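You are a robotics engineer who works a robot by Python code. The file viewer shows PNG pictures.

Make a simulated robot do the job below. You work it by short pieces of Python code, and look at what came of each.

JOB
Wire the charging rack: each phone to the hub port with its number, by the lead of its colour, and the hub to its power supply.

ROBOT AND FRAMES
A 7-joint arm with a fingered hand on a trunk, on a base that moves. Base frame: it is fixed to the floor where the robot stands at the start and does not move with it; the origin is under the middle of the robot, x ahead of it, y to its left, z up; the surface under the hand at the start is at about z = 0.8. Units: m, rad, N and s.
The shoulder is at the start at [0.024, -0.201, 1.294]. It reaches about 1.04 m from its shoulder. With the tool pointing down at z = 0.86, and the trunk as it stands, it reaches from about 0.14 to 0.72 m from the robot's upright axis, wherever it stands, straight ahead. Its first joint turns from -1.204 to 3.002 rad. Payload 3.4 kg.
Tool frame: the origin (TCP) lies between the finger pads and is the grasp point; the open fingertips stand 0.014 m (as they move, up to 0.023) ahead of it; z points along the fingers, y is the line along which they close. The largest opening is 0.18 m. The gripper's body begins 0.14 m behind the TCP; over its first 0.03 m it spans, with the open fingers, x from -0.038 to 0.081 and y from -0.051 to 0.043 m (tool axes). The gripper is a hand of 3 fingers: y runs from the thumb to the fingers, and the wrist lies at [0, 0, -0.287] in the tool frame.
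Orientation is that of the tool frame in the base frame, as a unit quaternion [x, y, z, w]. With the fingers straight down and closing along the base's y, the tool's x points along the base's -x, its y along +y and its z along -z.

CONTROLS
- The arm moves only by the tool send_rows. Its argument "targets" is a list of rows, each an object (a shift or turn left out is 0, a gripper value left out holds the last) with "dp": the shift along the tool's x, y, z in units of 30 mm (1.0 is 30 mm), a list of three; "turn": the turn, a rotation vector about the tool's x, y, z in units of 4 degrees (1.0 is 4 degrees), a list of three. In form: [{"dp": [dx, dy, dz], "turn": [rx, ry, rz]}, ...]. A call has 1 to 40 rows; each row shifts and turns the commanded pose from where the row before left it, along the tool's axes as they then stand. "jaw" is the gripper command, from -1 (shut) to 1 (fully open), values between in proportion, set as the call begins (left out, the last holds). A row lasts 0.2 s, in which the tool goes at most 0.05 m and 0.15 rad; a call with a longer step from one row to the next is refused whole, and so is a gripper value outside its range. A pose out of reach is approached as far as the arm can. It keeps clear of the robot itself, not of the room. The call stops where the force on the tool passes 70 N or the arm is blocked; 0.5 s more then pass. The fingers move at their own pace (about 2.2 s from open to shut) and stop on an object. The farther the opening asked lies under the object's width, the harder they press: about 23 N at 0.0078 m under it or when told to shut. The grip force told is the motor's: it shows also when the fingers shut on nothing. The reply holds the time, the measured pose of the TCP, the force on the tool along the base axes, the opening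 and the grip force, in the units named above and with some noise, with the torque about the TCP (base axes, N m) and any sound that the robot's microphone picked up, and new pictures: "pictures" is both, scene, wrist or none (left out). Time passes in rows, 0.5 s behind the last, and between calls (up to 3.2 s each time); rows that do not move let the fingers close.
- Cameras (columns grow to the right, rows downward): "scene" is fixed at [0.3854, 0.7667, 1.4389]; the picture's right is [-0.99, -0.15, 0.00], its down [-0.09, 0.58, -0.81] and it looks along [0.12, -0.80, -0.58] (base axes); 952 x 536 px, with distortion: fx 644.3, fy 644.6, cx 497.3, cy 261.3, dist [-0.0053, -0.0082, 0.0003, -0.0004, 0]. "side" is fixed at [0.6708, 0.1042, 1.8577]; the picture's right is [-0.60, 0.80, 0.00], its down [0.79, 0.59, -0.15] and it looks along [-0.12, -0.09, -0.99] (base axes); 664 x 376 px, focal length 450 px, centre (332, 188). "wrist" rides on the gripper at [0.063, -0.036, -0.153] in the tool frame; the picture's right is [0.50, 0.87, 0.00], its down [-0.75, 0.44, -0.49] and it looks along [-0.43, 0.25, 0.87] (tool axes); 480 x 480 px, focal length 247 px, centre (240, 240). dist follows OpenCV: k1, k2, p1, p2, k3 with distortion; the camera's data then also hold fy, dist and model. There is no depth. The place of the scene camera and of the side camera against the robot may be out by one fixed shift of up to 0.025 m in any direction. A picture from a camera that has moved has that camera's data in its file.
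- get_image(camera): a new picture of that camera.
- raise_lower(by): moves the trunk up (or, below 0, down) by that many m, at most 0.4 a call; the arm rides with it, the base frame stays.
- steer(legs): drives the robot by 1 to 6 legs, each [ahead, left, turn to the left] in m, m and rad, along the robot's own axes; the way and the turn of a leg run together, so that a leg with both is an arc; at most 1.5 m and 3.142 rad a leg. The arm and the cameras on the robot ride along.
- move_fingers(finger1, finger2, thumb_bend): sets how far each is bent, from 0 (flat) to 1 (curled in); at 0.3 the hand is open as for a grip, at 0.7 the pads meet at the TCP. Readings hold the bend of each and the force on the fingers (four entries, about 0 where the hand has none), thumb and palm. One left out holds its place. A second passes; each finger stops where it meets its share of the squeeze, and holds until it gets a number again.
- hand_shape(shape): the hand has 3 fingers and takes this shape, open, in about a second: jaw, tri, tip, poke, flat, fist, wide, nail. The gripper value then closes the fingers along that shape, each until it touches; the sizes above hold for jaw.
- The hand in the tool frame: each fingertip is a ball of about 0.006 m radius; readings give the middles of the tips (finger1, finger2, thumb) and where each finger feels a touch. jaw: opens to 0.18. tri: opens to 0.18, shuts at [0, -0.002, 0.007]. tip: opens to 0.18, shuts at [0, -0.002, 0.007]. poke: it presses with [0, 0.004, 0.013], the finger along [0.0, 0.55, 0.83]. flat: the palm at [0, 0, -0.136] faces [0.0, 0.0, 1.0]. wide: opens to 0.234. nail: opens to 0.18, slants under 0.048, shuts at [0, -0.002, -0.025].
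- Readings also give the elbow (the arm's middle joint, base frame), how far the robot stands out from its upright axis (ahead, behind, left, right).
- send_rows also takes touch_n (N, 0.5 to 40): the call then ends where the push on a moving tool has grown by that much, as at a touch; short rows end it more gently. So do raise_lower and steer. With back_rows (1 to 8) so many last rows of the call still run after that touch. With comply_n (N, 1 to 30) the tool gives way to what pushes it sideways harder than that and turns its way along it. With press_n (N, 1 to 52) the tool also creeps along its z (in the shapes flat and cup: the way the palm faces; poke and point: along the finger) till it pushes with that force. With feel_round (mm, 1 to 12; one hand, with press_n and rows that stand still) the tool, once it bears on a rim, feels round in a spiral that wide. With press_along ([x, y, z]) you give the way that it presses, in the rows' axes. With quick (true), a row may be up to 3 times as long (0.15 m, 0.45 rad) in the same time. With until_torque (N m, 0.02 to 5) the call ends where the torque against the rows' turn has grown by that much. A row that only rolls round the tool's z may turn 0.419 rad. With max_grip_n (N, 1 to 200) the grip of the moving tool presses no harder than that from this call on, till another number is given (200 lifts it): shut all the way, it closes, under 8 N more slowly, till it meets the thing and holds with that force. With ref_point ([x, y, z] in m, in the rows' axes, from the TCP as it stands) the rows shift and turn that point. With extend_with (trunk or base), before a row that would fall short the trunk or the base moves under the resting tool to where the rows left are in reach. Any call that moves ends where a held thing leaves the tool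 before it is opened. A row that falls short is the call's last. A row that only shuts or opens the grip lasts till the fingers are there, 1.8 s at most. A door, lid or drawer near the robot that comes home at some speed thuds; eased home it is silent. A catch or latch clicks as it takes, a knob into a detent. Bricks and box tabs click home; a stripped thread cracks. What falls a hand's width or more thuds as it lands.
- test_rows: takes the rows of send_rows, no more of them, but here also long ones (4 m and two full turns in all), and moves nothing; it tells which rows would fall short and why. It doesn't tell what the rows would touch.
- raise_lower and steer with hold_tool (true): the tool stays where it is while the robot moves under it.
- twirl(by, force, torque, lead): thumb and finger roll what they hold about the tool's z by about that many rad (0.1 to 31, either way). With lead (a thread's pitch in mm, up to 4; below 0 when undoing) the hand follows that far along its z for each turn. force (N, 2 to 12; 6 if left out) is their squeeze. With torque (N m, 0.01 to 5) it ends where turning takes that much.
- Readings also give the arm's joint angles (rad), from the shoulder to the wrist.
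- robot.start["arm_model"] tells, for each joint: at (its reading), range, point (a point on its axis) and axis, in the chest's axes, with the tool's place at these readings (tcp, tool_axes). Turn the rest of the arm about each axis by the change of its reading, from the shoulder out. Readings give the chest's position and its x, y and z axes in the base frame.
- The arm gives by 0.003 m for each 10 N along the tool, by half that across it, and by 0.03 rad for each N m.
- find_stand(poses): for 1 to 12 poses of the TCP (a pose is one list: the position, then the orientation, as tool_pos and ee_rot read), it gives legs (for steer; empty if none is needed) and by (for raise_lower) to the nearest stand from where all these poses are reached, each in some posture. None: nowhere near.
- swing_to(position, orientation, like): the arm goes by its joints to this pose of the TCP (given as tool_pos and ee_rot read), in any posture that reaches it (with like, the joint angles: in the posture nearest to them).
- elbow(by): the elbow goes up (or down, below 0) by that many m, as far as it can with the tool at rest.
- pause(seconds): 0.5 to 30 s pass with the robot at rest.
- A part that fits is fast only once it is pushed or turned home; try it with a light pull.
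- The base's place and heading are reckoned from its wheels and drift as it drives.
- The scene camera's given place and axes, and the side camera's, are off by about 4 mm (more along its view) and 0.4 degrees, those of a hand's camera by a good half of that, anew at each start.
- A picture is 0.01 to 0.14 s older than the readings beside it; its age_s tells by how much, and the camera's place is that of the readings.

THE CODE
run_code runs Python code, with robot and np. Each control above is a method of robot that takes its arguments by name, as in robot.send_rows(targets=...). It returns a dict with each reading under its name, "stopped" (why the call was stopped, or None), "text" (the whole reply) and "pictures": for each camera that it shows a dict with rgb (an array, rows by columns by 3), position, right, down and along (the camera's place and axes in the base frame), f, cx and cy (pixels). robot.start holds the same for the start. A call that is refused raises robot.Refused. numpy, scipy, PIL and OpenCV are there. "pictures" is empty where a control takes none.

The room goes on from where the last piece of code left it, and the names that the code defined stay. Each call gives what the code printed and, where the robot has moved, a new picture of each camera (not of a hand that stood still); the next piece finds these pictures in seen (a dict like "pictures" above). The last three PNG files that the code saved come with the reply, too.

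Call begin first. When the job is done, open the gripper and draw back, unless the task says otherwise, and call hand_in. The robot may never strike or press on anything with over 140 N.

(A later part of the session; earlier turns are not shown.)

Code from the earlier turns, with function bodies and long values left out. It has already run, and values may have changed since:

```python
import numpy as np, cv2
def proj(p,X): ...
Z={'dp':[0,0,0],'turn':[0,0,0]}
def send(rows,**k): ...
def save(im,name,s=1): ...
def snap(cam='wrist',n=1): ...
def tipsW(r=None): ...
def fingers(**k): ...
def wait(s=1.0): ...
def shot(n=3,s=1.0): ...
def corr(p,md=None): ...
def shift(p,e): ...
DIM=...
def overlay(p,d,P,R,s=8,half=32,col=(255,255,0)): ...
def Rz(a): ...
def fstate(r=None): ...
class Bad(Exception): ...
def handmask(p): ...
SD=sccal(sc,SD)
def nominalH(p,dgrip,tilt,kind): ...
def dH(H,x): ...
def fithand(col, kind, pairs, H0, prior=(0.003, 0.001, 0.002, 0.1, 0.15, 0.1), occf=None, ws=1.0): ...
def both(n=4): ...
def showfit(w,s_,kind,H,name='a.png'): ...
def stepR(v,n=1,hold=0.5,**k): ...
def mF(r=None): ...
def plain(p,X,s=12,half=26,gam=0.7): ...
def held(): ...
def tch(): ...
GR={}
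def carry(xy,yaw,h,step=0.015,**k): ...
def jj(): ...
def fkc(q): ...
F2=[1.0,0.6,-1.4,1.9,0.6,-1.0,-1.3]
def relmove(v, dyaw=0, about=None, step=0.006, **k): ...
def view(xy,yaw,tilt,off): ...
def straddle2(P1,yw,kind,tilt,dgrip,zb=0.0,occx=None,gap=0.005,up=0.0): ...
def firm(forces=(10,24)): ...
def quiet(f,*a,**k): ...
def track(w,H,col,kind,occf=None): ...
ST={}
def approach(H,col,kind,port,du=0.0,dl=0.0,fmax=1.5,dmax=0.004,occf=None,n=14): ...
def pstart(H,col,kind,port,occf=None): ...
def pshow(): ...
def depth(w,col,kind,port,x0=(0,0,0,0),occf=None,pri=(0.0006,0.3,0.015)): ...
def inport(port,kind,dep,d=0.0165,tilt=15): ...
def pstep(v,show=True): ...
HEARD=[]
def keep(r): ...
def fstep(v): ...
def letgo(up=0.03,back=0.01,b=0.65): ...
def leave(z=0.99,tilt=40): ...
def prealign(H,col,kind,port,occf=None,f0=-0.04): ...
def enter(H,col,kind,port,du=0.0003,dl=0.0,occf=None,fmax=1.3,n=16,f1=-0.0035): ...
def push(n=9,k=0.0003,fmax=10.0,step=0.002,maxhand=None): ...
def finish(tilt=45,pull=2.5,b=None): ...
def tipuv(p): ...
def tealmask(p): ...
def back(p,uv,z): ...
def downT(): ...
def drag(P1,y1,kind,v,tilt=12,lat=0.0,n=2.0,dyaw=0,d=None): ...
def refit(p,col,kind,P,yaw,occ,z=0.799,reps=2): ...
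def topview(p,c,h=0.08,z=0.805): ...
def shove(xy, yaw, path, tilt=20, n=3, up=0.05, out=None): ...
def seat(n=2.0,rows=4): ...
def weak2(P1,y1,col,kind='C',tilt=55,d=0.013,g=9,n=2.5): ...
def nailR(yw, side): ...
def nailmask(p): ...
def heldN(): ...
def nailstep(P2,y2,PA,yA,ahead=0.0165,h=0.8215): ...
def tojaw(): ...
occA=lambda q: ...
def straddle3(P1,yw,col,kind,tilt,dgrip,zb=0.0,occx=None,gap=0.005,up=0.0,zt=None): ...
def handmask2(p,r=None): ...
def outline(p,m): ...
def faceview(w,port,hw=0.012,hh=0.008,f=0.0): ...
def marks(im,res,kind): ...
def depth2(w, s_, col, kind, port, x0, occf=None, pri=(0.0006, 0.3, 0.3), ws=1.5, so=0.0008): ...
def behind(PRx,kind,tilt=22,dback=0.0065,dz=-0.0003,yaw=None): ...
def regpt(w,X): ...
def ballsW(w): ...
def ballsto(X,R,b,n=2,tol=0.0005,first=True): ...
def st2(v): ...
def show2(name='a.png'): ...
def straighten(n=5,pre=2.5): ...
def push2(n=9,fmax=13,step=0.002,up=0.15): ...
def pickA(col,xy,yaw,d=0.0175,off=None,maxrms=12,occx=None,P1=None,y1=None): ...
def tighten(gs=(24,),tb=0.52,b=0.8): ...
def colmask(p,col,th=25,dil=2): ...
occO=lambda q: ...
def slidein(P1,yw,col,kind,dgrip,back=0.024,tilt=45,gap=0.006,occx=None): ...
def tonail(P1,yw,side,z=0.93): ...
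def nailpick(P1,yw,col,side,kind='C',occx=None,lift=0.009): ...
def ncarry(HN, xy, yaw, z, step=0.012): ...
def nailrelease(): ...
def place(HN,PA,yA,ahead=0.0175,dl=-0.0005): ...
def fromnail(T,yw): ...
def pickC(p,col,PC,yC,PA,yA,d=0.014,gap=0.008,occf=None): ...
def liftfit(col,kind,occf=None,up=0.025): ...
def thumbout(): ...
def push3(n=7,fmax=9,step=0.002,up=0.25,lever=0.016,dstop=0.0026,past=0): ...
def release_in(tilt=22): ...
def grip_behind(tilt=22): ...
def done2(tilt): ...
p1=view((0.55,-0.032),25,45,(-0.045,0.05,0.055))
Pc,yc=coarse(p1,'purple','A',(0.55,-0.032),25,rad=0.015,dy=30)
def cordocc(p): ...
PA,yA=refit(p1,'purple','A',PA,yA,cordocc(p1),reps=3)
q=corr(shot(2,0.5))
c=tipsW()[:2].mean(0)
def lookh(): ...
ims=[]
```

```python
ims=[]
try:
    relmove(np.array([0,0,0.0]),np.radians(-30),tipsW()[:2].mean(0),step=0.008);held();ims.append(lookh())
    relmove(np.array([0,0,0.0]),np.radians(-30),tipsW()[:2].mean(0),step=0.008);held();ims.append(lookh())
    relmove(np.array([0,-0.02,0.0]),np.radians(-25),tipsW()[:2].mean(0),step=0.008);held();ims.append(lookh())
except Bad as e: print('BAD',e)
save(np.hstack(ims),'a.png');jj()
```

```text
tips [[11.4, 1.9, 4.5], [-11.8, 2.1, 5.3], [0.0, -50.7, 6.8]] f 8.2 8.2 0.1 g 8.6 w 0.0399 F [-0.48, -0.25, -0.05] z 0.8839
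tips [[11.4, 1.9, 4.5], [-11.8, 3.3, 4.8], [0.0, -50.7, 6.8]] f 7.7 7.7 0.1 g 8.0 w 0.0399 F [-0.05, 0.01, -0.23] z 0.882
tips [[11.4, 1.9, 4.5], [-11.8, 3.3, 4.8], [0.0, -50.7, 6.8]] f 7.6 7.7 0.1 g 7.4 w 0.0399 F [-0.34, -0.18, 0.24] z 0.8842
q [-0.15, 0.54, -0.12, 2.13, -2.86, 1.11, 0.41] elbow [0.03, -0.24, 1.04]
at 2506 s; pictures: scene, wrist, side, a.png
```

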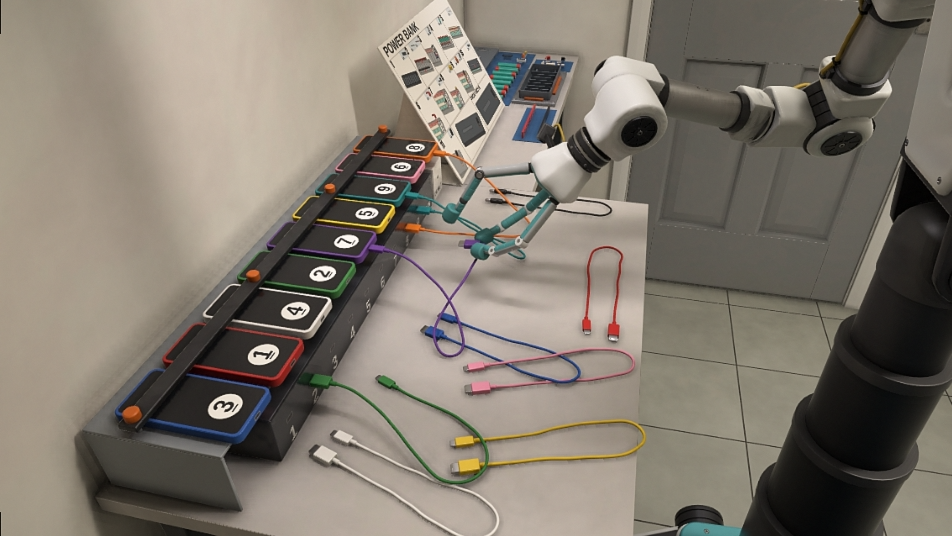

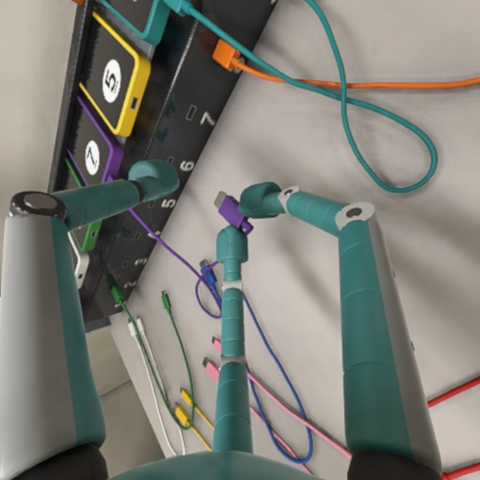

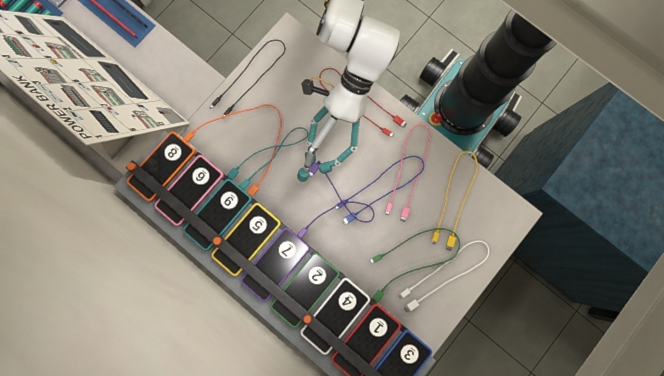

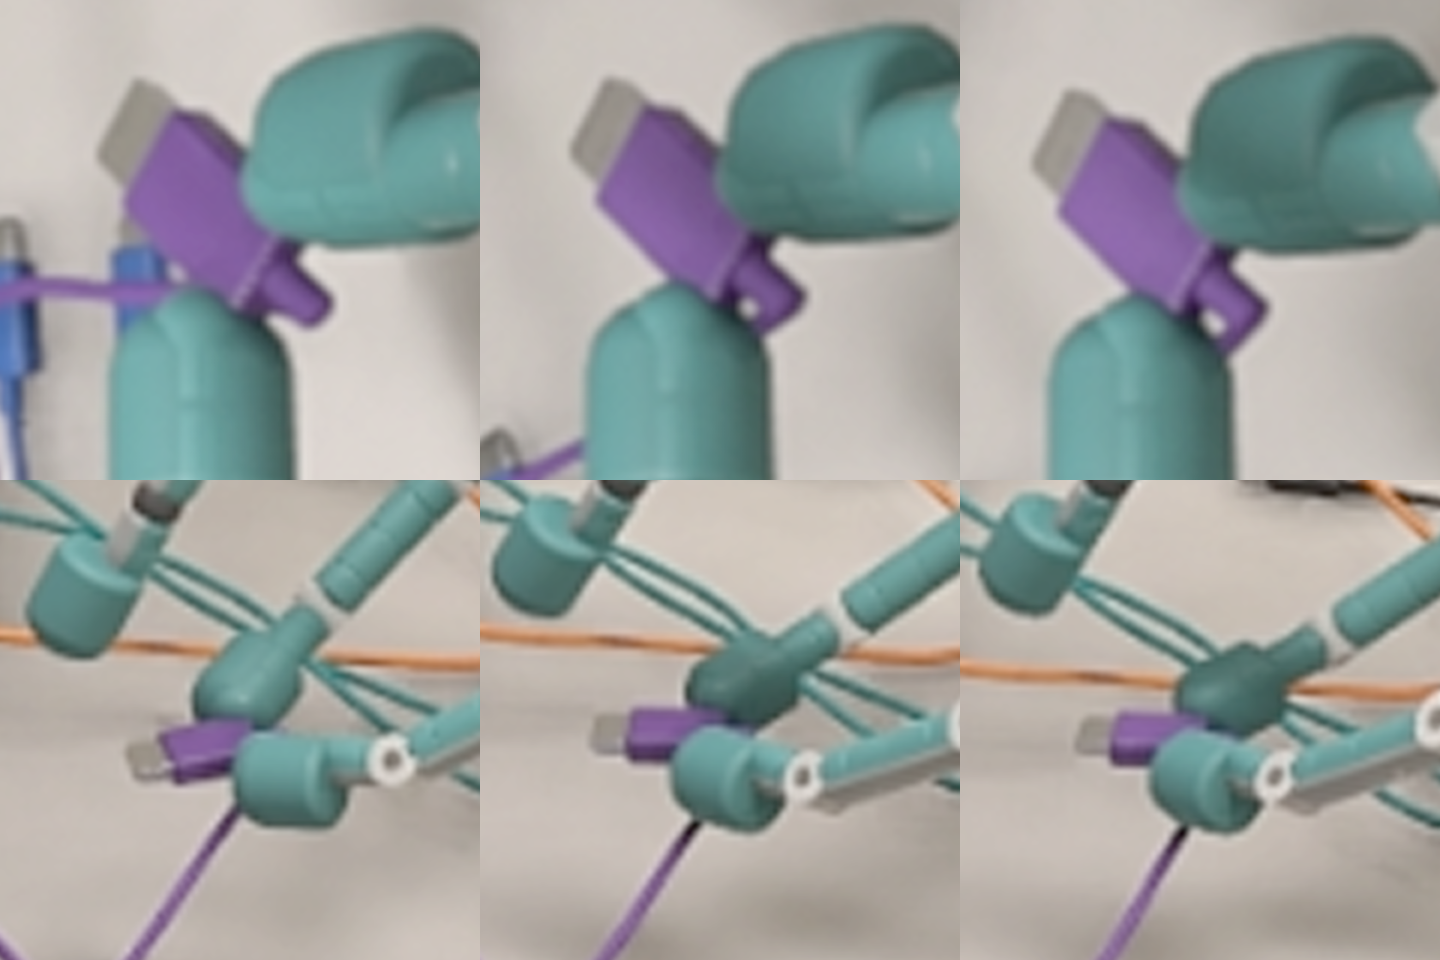

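```python
try:
    carry((0.47,-0.07),-20,0.075)
    s1=snap('scene',2)['rgb']
    carry((0.42,-0.09),-5,0.075)
except Bad as e: print('BAD',e)
jj();save(s1[150:450,330:700].repeat(2,0).repeat(2,1),'a.png')
```

```text
BAD would fall short: row 1, 2, 3, 4, 5, 6 (row 1: joint 5 at its end (1 is at the shoulder); short by 0.007 m and 0.052 rad; another posture of the arm reaches the last pose; with extend_with the robot looks for a place from which the rows are in reach)
q [-0.15, 0.54, -0.12, 2.13, -2.86, 1.11, 0.41] elbow [0.03, -0.24, 1.04]
Traceback (most recent call last):
  File "code240", line 6, in <module>
    jj();save(s1[150:450,330:700].repeat(2,0).repeat(2,1),'a.png')
              ~~^^^^^^^^^^^^^^^^^
KeyError: (slice(150, 450, None), slice(330, 700, None))
at 2506 s; pictures: scene, wrist, side
```

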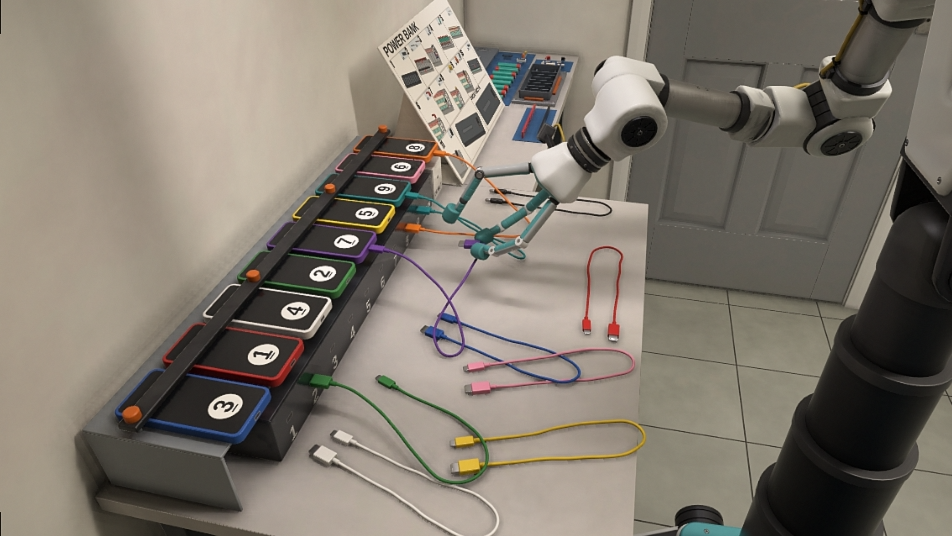

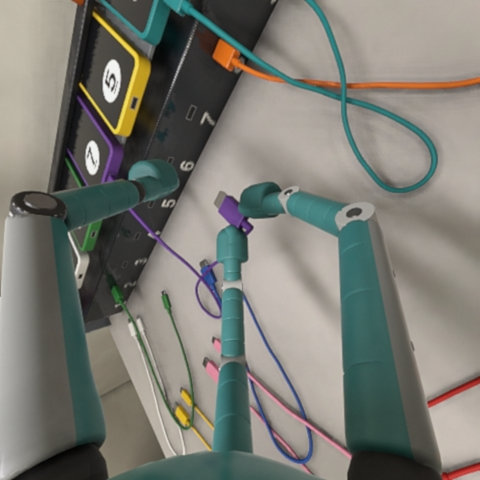

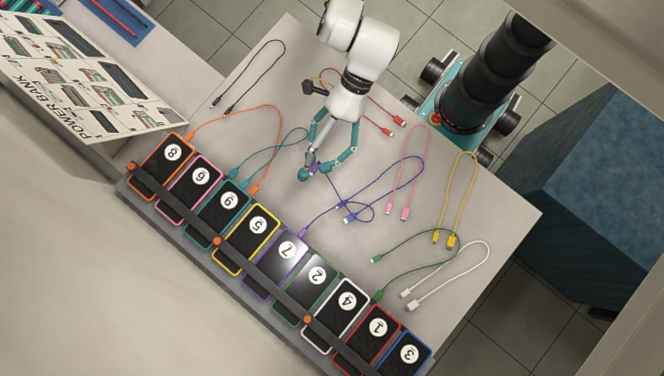

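```python
try:
    relmove(np.array([0,0,0.0]),np.radians(28),tipsW()[:2].mean(0),step=0.008);held();jj()
    carry((0.48,-0.08),10,0.075);jj()
except Bad as e: print('BAD',e)
print(F2)
```

```text
q [-0.04, 0.88, -0.28, 1.9, -2.2, 0.78, -0.11] elbow [0.07, -0.33, 1.12]
at [ 0.48 -0.08] 10 0.075 F [0.2, -0.5, 0.1] ff [7.6, 7.6]
q [-0.4, 0.73, -0.0, 2.23, -2.71, 0.92, 0.32] elbow [-0.04, -0.3, 1.09]
[1.0, 0.6, -1.4, 1.9, 0.6, -1.0, -1.3]
at 2511 s; pictures: scene, wrist, side
```

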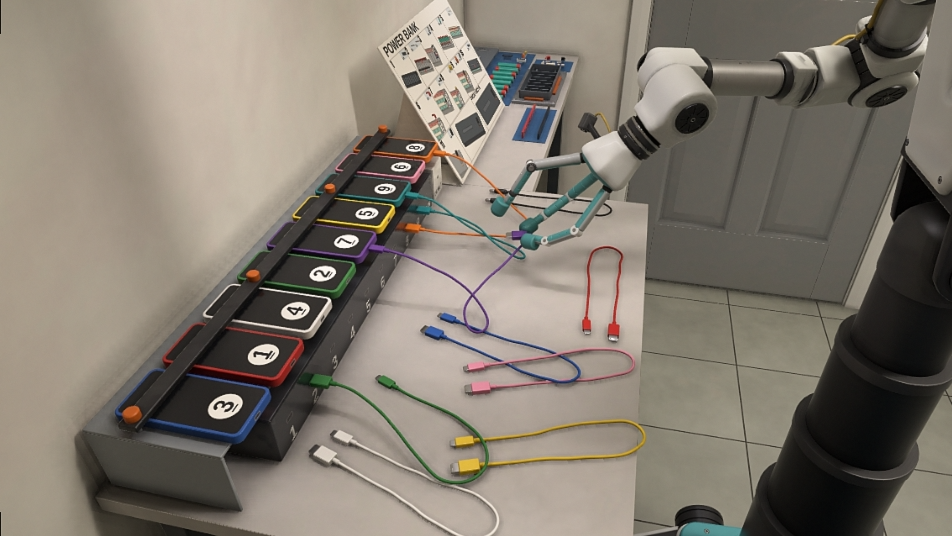

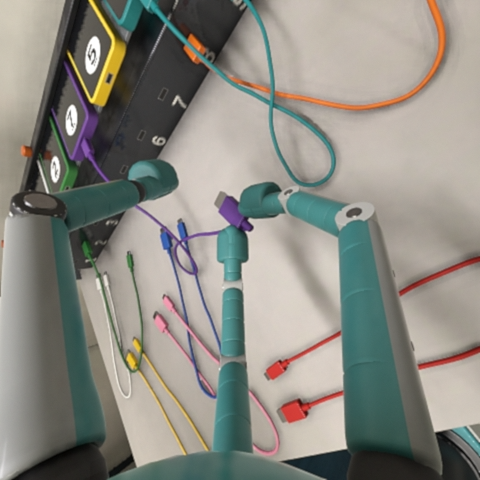

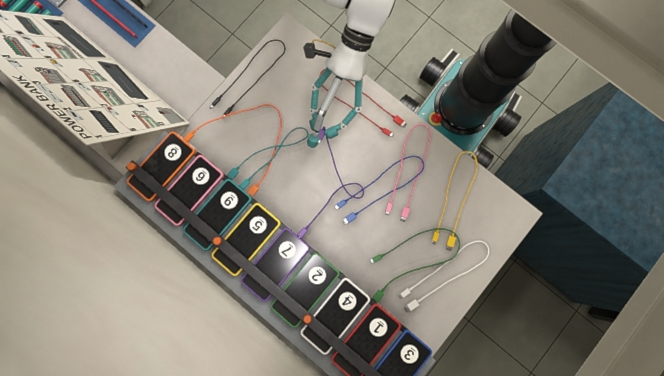

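```python
ims=[]
def sc(): return np.ascontiguousarray(snap('scene',1)['rgb'][120:400,330:650].repeat(2,0).repeat(2,1))
try:
    for xy,yw,h in [((0.49,-0.15),25,0.095),((0.48,-0.20),30,0.105),((0.47,-0.24),35,0.11)]:
        carry(xy,yw,h,touch_n=2);jj();ims.append(sc())
except Bad as e: print('BAD',e)
save(np.hstack(ims),'a.png')
```

```text
at [ 0.49 -0.15] 25 0.095 F [-0.1, -0.7, 1.2] ff [7.5, 7.6]
q [-0.5, 1.25, -0.02, 1.99, -2.07, 0.43, -0.02] elbow [0.01, -0.41, 1.25]
at [ 0.48 -0.2 ] 30 0.105 F [0.2, 0.2, -1.1] ff [7.3, 7.5]
q [-0.74, 1.92, -0.23, 1.9, -1.78, -0.25, 0.11] elbow [0.16, -0.41, 1.44]
at [ 0.47 -0.24] 35 0.11 F [0.3, 0.3, 1.4] ff [7.4, 7.4]
q [-0.78, 2.11, -0.35, 1.81, -1.98, -0.49, 0.37] elbow [0.2, -0.38, 1.47]
at 2521 s; pictures: scene, wrist, side, a.png
```

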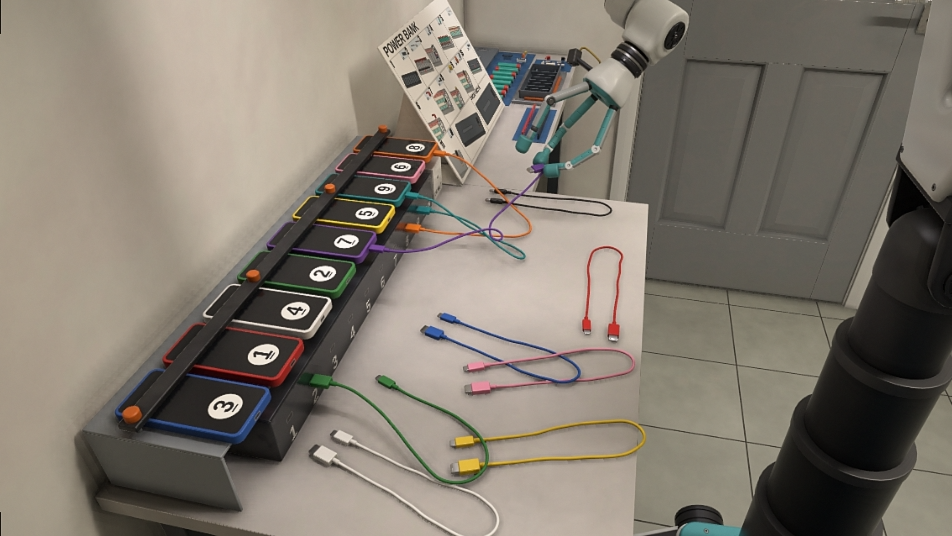

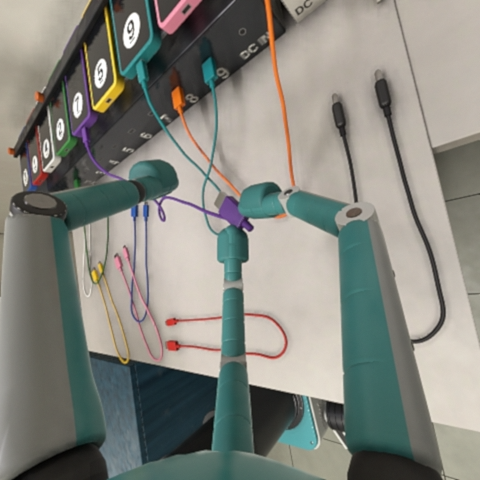

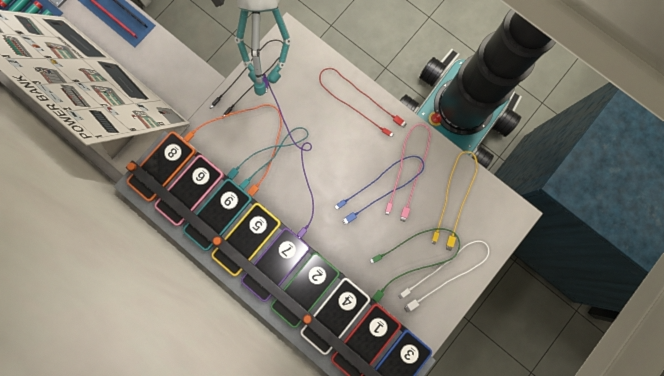

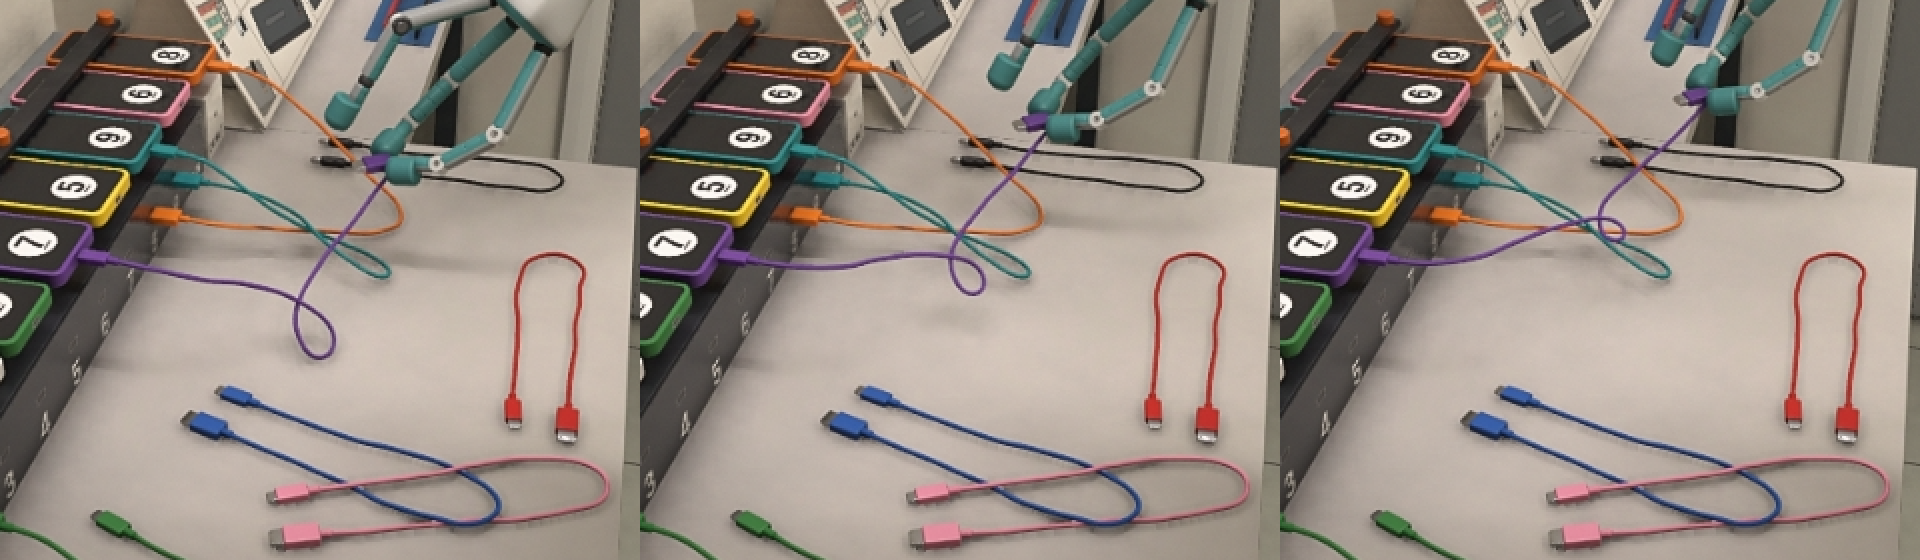

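```python
ims=[]
try:
    for xy,yw,h in [((0.48,-0.20),25,0.10),((0.50,-0.14),12,0.08),((0.55,-0.085),-3,0.05)]:
        carry(xy,yw,h);jj();ims.append(sc())
except Bad as e: print('BAD',e)
save(np.hstack(ims),'a.png')
```

```text
at [ 0.48 -0.2 ] 25 0.1 F [-0.1, 0.2, 0.4] ff [7.4, 7.6]
q [-0.67, 1.72, -0.26, 1.91, -1.4, -0.14, -0.39] elbow [0.1, -0.43, 1.39]
at [ 0.5  -0.14] 12 0.08 F [1.1, -0.4, 0.0] ff [7.6, 7.6]
q [-0.18, 1.25, -0.73, 2.2, -0.16, -0.68, -1.85] elbow [0.04, -0.4, 1.23]
at [ 0.55  -0.085] -3 0.05 F [1.0, -0.2, -0.8] ff [7.6, 7.5]
q [0.04, 0.85, -0.85, 2.09, -0.19, -1.08, -1.9] elbow [0.08, -0.31, 1.1]
at 2527 s; pictures: scene, wrist, side, a.png
```

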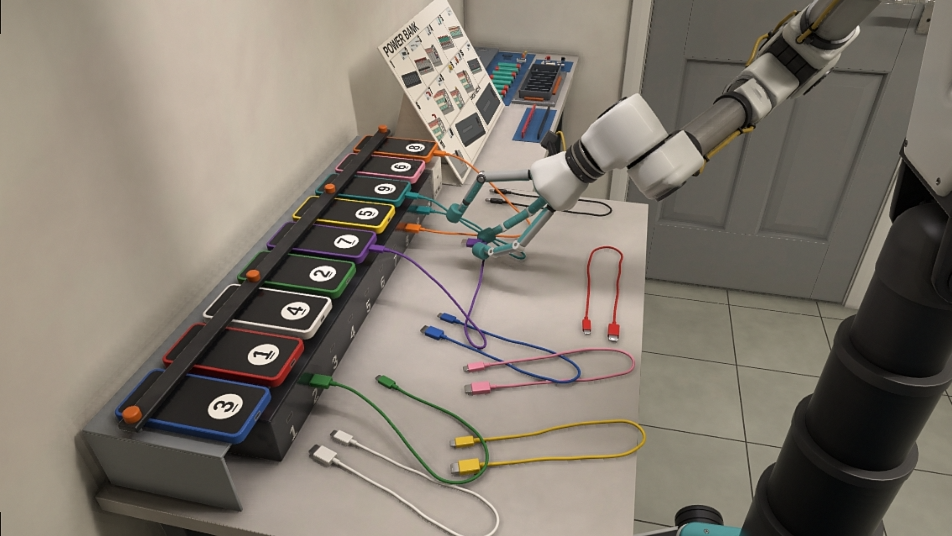

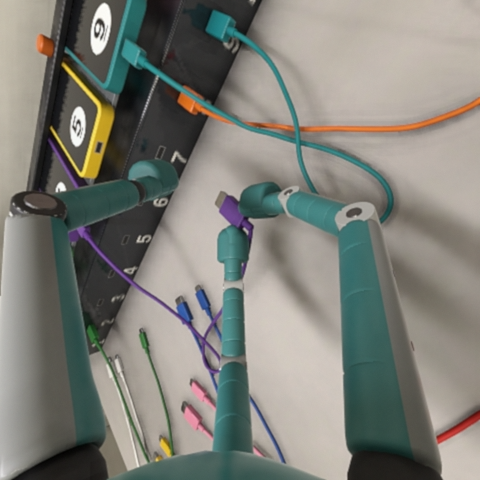

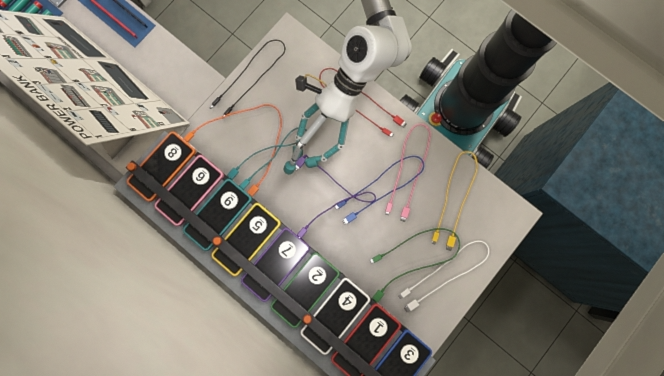

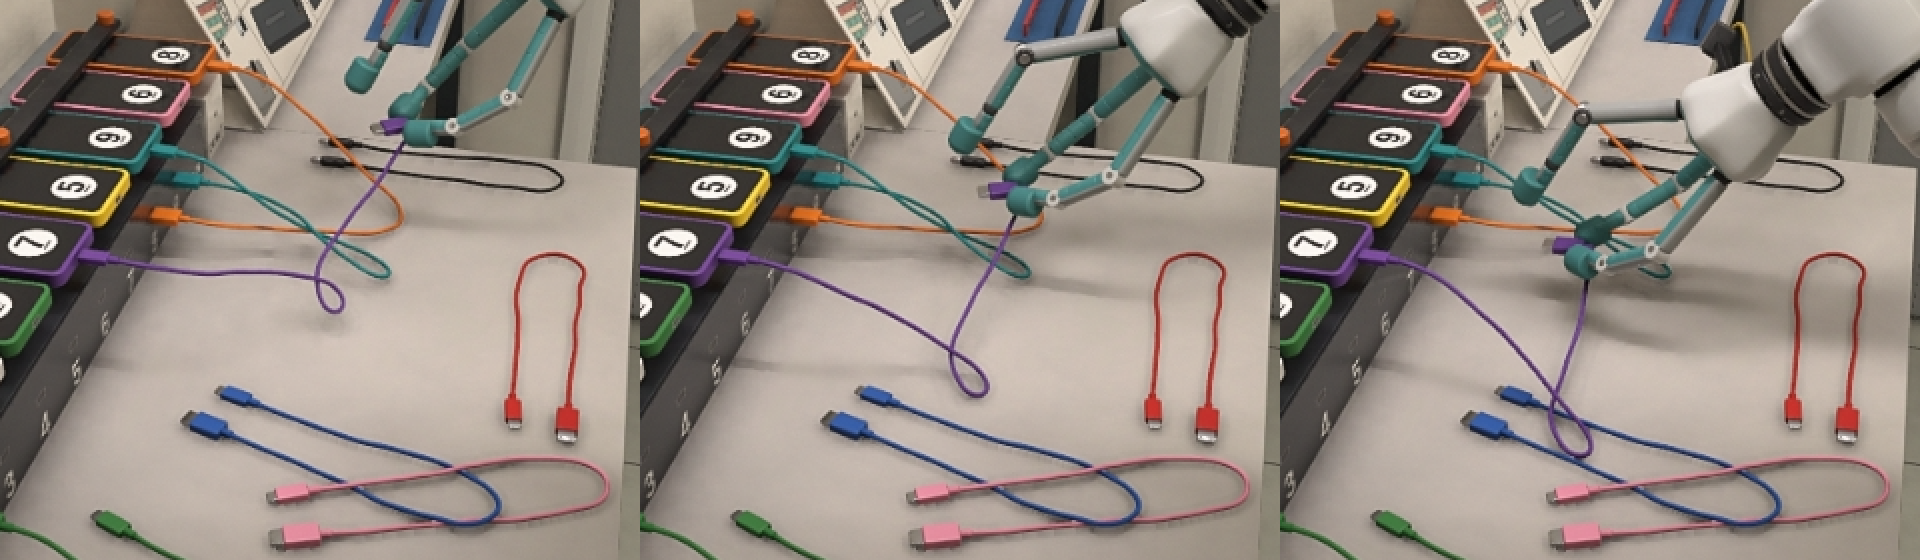

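```python
try:
    thumbout()
    w,s_=both();H0=dH(nominalH(w,GR['d'],45,'A'),np.array([0,0.001,0.001,0,0,0]))
    H=fithand('purple','A',[(w,s_)],H0,prior=(0.003,0.0015,0.002,0.12,0.15,0.15));showfit(w,s_,'A',H)
    H,w=prealign(H,'purple','A','h7')
except Bad as e: print('BAD',e)
```

```text
reg ['h7', 'pyellow'] shift mm [ 0.5 -0.2 -0.3] res px 0.04
in hand: d(f,l,u) mm [ 0.2  1.7 -2.8] roll,pitch,yaw [-3.6  1.2  0.6] +- [0.28 0.24 0.3 ] [2.3 1.  0.8] rms 8.1
q [0.17, 0.74, -0.85, 1.9, -0.12, -0.98, -1.93] elbow [0.11, -0.28, 1.08]
reg ['h5', 'h6', 'h7', 'pgreen', 'pyellow'] shift mm [0.3 1.3 0.3] res px 0.12
in hand: d(f,l,u) mm [-0.1 -0.  -0.2] roll,pitch,yaw [-1.2  1.6 -0. ] +- [0.29 0.24 0.32] [2.1 1.  0.7] rms 8.0
nose to h7 (f,l,u) mm [-38.79   0.93   0.96] roll,pitch,yaw [-1.3  1.6 -0. ]
aligned [-11.59   0.81  -1.04]
reg ['h5', 'h6', 'h7', 'pgreen', 'pyellow'] shift mm [-0.7  0.1  1.1] res px 0.13
in hand: d(f,l,u) mm [0.2 0.  0.1] roll,pitch,yaw [ 1.  -1.1 -0.6] +- [0.3  0.28 0.28] [2.  1.1 0.9] rms 6.6
nose to h7 (f,l,u) mm [-11.37   0.69  -0.74] roll,pitch,yaw [ 1.2 -1.  -0.6]
at 2540 s; pictures: scene, wrist, side, a.png, b.png
```

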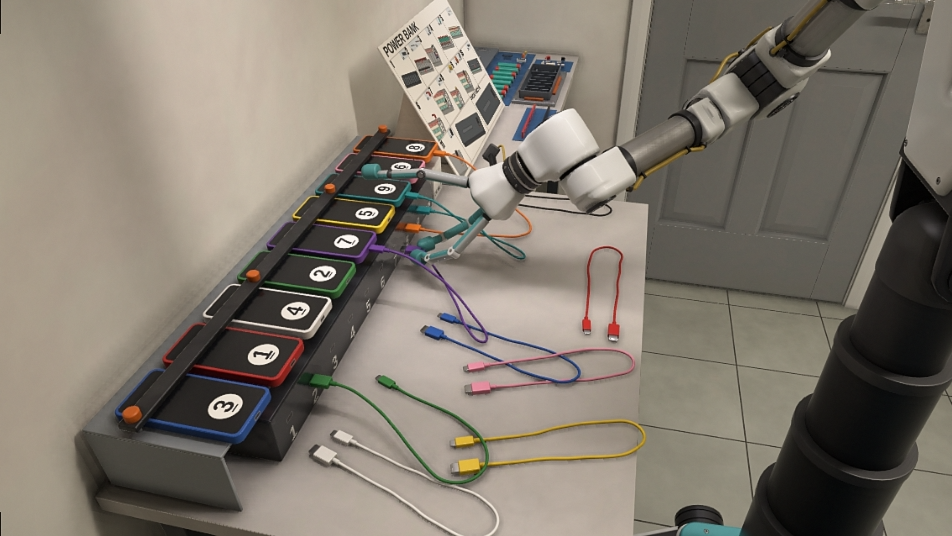

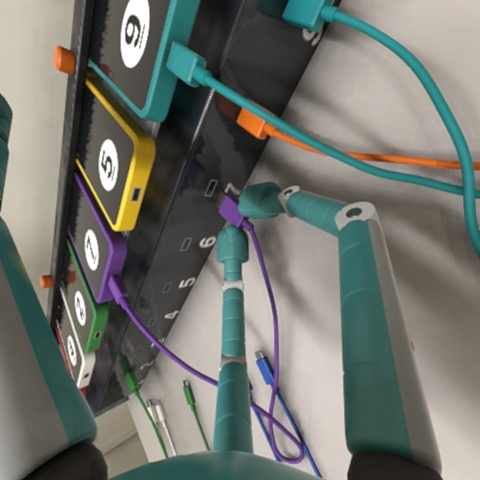

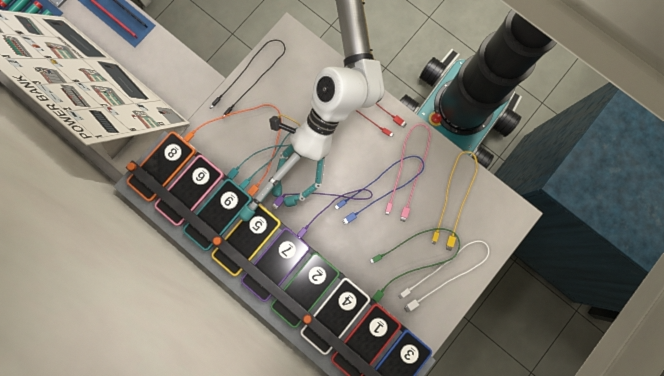

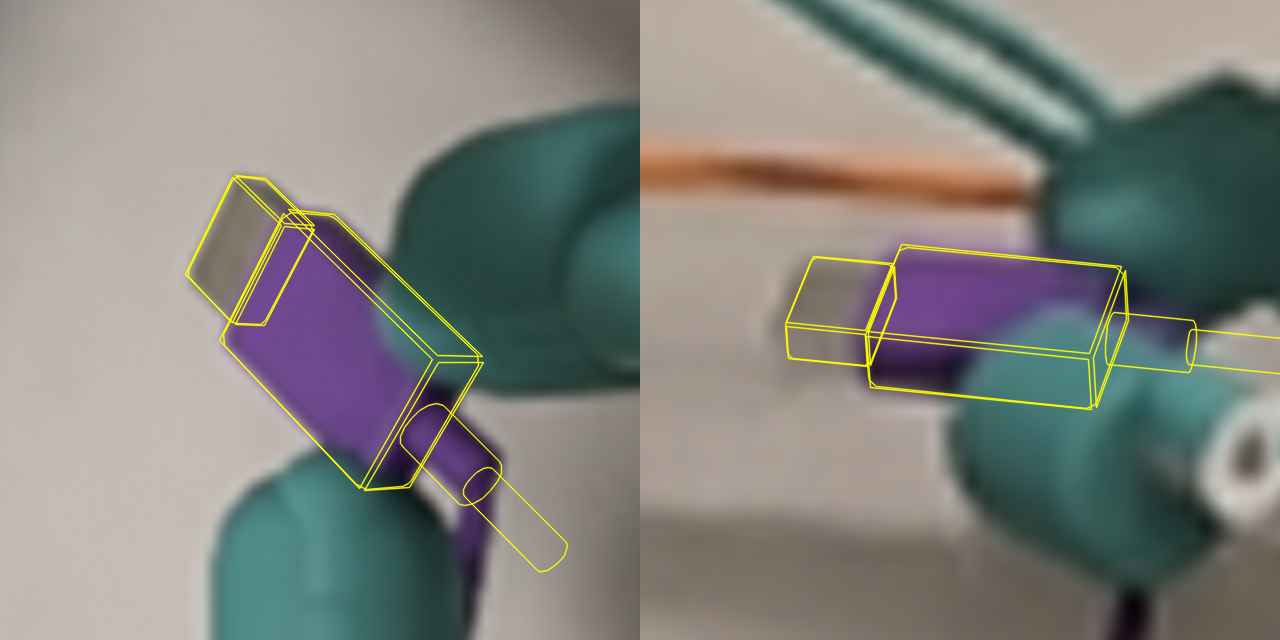

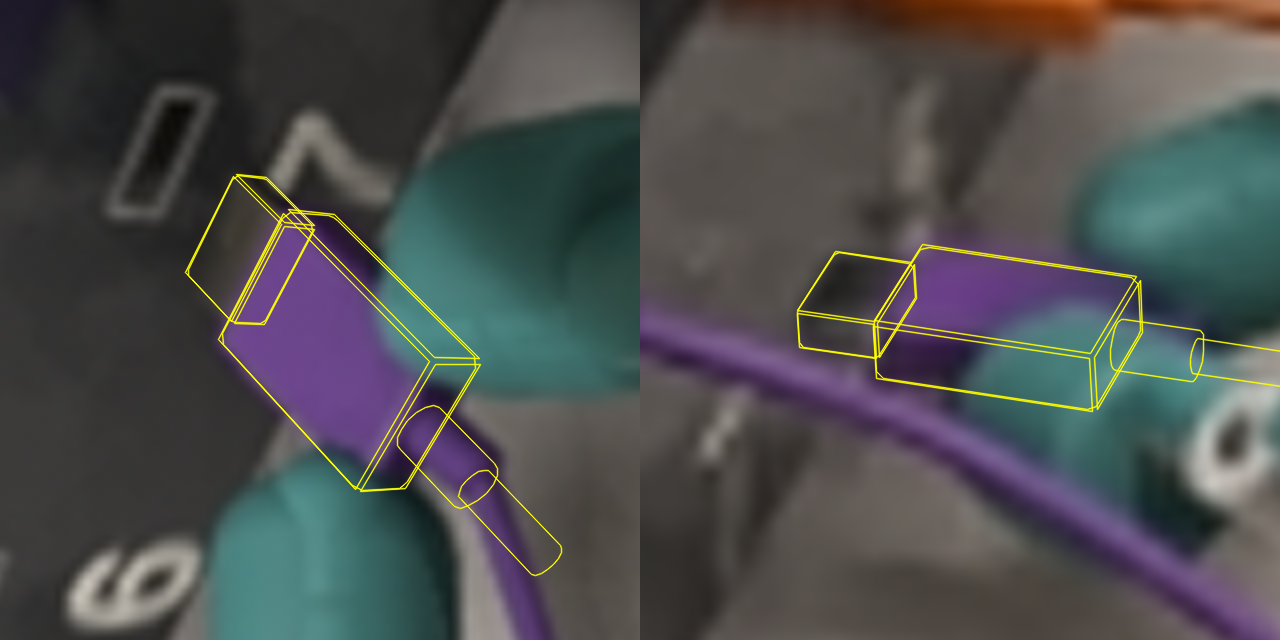

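```python
try:
    o0,x,F=enter(H,'purple','A','h7',du=0)
    o0,x,F=push(n=5,k=0.0003,fmax=6,step=0.0017)
except Bad as e: print('BAD',e)
```

```text
aligned [-3.12  0.33  0.25]
   [-2.5  0.3 -0. ] [-0.8 -0.1 -0.1]
   [-1.   0.6 -0.8] [-0.3 -0.1 -0.1]
   [-1.4  0.4 -0.2] [-0.5 -0.4  0.1]
   [-0.6  0.6  0.4] [-0.5 -0.2 -0.1]
   [ 0.1 -0.2 -1. ] [-1.4  0.2  0.4]
hand [ 0.2 -0.2 -0.9] depth -0.3 side 0.1 pitch -0 yaw 1 rms 5 F [-1.5 -0.   0.4] ff [7.7, 8.0]  
hand [ 1.8 -0.6  1. ] depth 1.2 side 0.1 pitch 0 yaw 1 rms 6 F [-2.8  0.4  0.5] ff [8.1, 8.3]  
hand [ 3.2 -1.   0.6] depth 2.1 side 0.0 pitch -0 yaw 2 rms 5 F [-4.2 -0.1  0.8] ff [8.3, 8.8]  
hand [ 4.3 -0.1  1.4] depth 2.7 side 0.0 pitch -0 yaw 1 rms 4 F [-6.1 -1.1  0.6] ff [8.7, 8.4]
at 2557 s; pictures: scene, wrist, side, a.png
```

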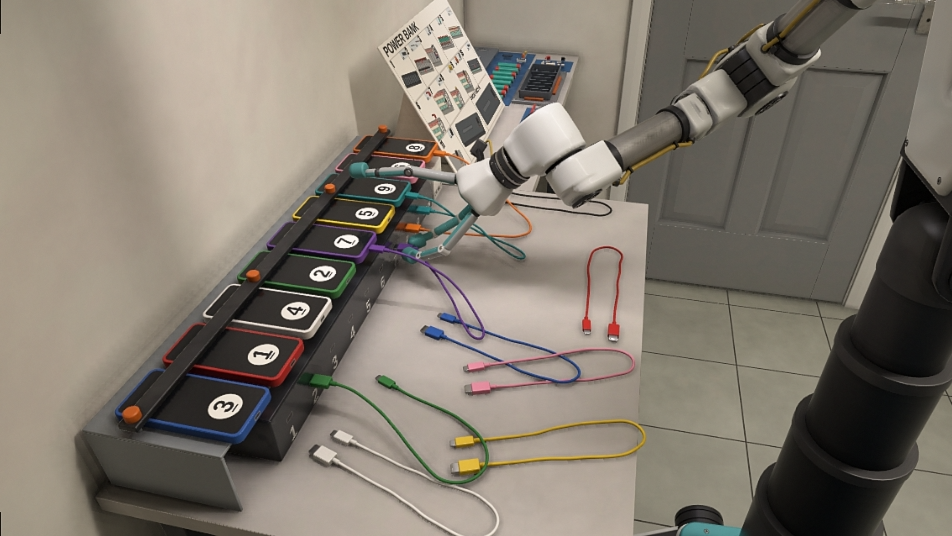

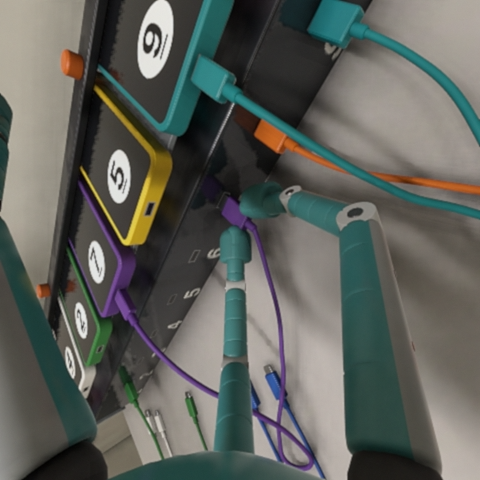

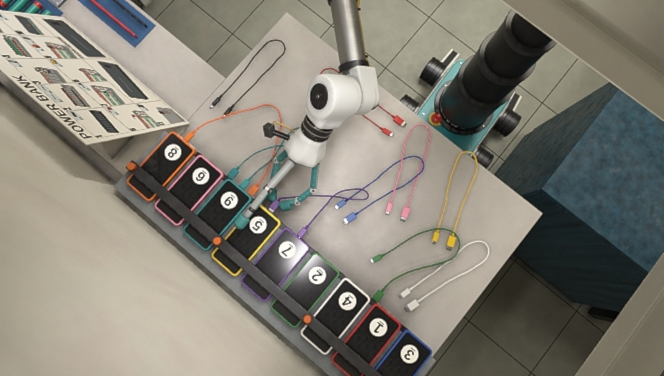

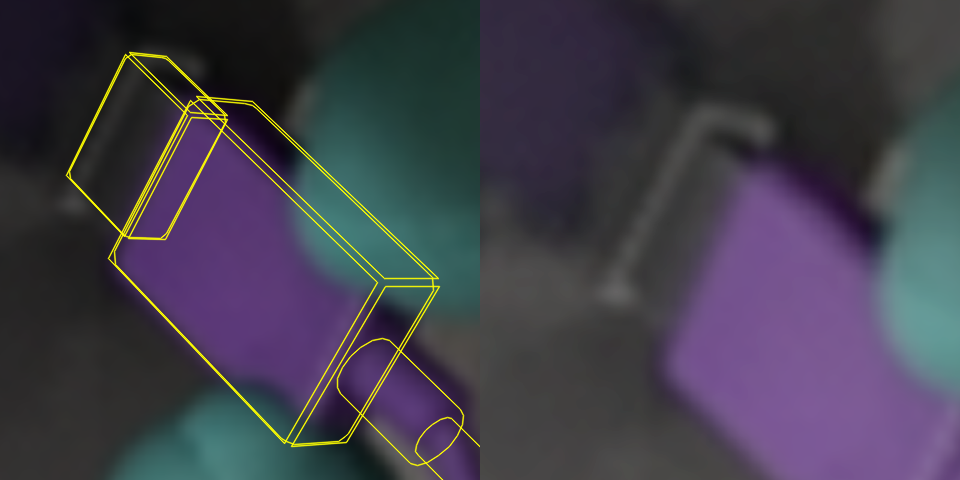

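```python
try:
    o0,x,F=push(n=6,k=0.00025,fmax=11.5,step=0.0025);print(HEARD[ST['n0']:])
except Bad as e: print('BAD',e)
```

```text
hand [5.  0.  1.5] depth 3.1 side 0.1 pitch 0 yaw 1 rms 5 F [-6.6 -1.4  1. ] ff [9.1, 8.3]  
hand [7.2 0.7 1.5] depth 4.0 side 0.0 pitch -0 yaw -0 rms 4 F [-9.1 -1.3  1.3] ff [9.1, 8.6]  
hand [11.8  0.6  2.2] depth 4.8 side 0.1 pitch 1 yaw -1 rms 5 F [-3.8 -0.9  0.3] ff [7.5, 6.9]  
hand [14.2  0.   1.5] depth 4.9 side -0.1 pitch -0 yaw 0 rms 5 F [-6.2 -0.3  1. ] ff [7.5, 7.9]  
hand [15.5 -0.6  1.7] depth 4.9 side -0.2 pitch -1 yaw 3 rms 5 F [-7.6 -0.3  0.8] ff [7.8, 8.4]  
hand [17.5 -0.7  1.7] depth 5.0 side -0.2 pitch -1 yaw 3 rms 5 F [-7.7  0.1  0.5] ff [7.3, 8.5]  
[]
at 2566 s; pictures: scene, wrist, side, a.png
```

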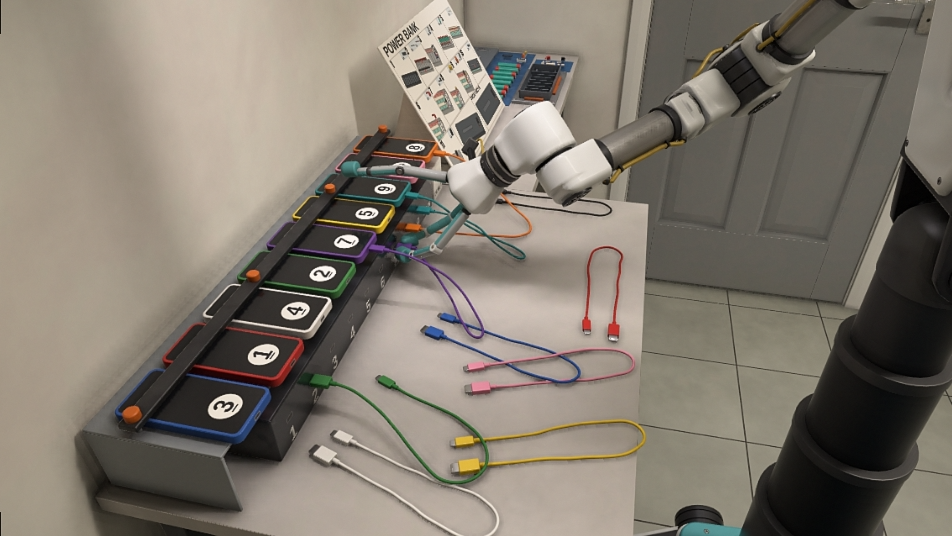

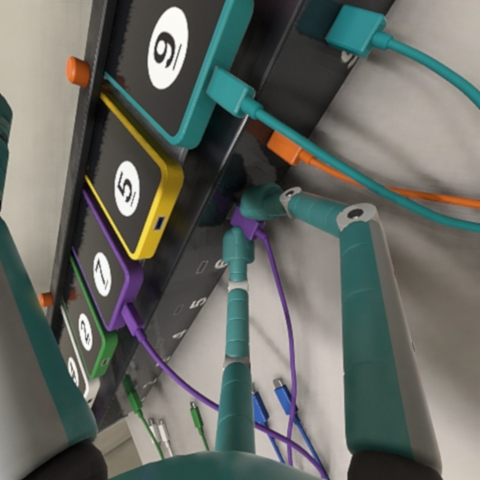

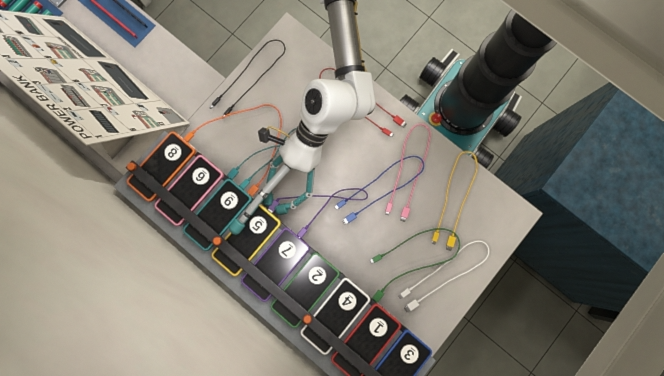

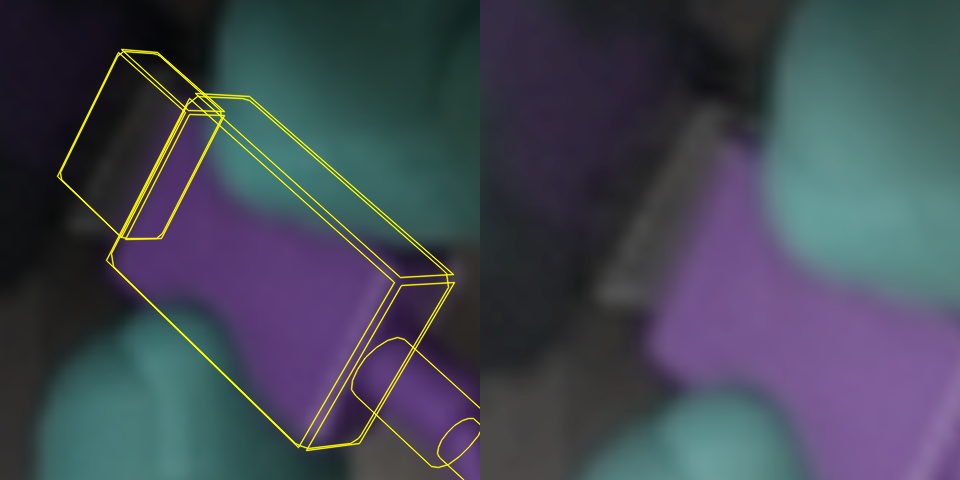

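```python
try:
    stepR([-0.003,0,0]);x=release_in()
    x,F=grip_behind()
except Bad as e: print('BAD',e)
```

```text
tips [[22.7, 12.7, 7.4], [-22.2, 13.1, 7.0], [0.3, -138.3, -14.7]] f 0.1 0.0 0.1 g 0.1 w 0.1388 F [-0.1, -0.07, 0.13] z 0.8509
balls [-50.2   6.6  26.5] depth 4.4 side 0.1 pitch -1 yaw 4 F [-0.4 -0.7  0.7] [0.1, 0.0]
balls off [ 0.8 -0.3 -1.2]
no rack features
balls off [1.6 0.3 1. ]
tips [[6.9, 3.2, 5.1], [-6.4, 3.0, 4.2], [-0.4, -137.5, -15.0]] f 3.3 3.1 0.0 g 3.5 w 0.1279 F [-1.02, -0.03, -0.14] z 0.8465
   touch [[2.9, 2.8, 3.7], [-3.2, 2.1, 3.7]] below centre [-1.5 -0.8] tip z [0.8409 0.8419]
balls [-32.9  -3.    3.4] depth 4.4 side 0.1 pitch 2 yaw 2 F [-2.4  0.1  0.5] [3.4, 3.2]
tips [[7.2, 0.7, 4.6], [-6.0, 0.9, 3.5], [-0.2, -143.0, -18.9]] f 7.1 7.6 0.0 g 7.6 w 0.1318 F [-3.93, 0.39, 0.19] z 0.8435
balls [-31.5  -2.6   2.8] depth 4.5 side 0.1 pitch 2 yaw 4 F [-3.7 -0.4  0.2] [7.2, 7.7]
balls [-32.6  -1.4   1.4] depth 4.4 side 0.2 pitch 2 yaw 2 F [-3.4 -0.8  0.1] [7.8, 7.5]
balls [-32.2  -0.7  -0.1] depth 4.3 side 0.2 pitch 2 yaw 1 F [-2.9 -0.   0.6] [7.5, 7.2]
at 2594 s; pictures: scene, wrist, side, b.png, a.png
```

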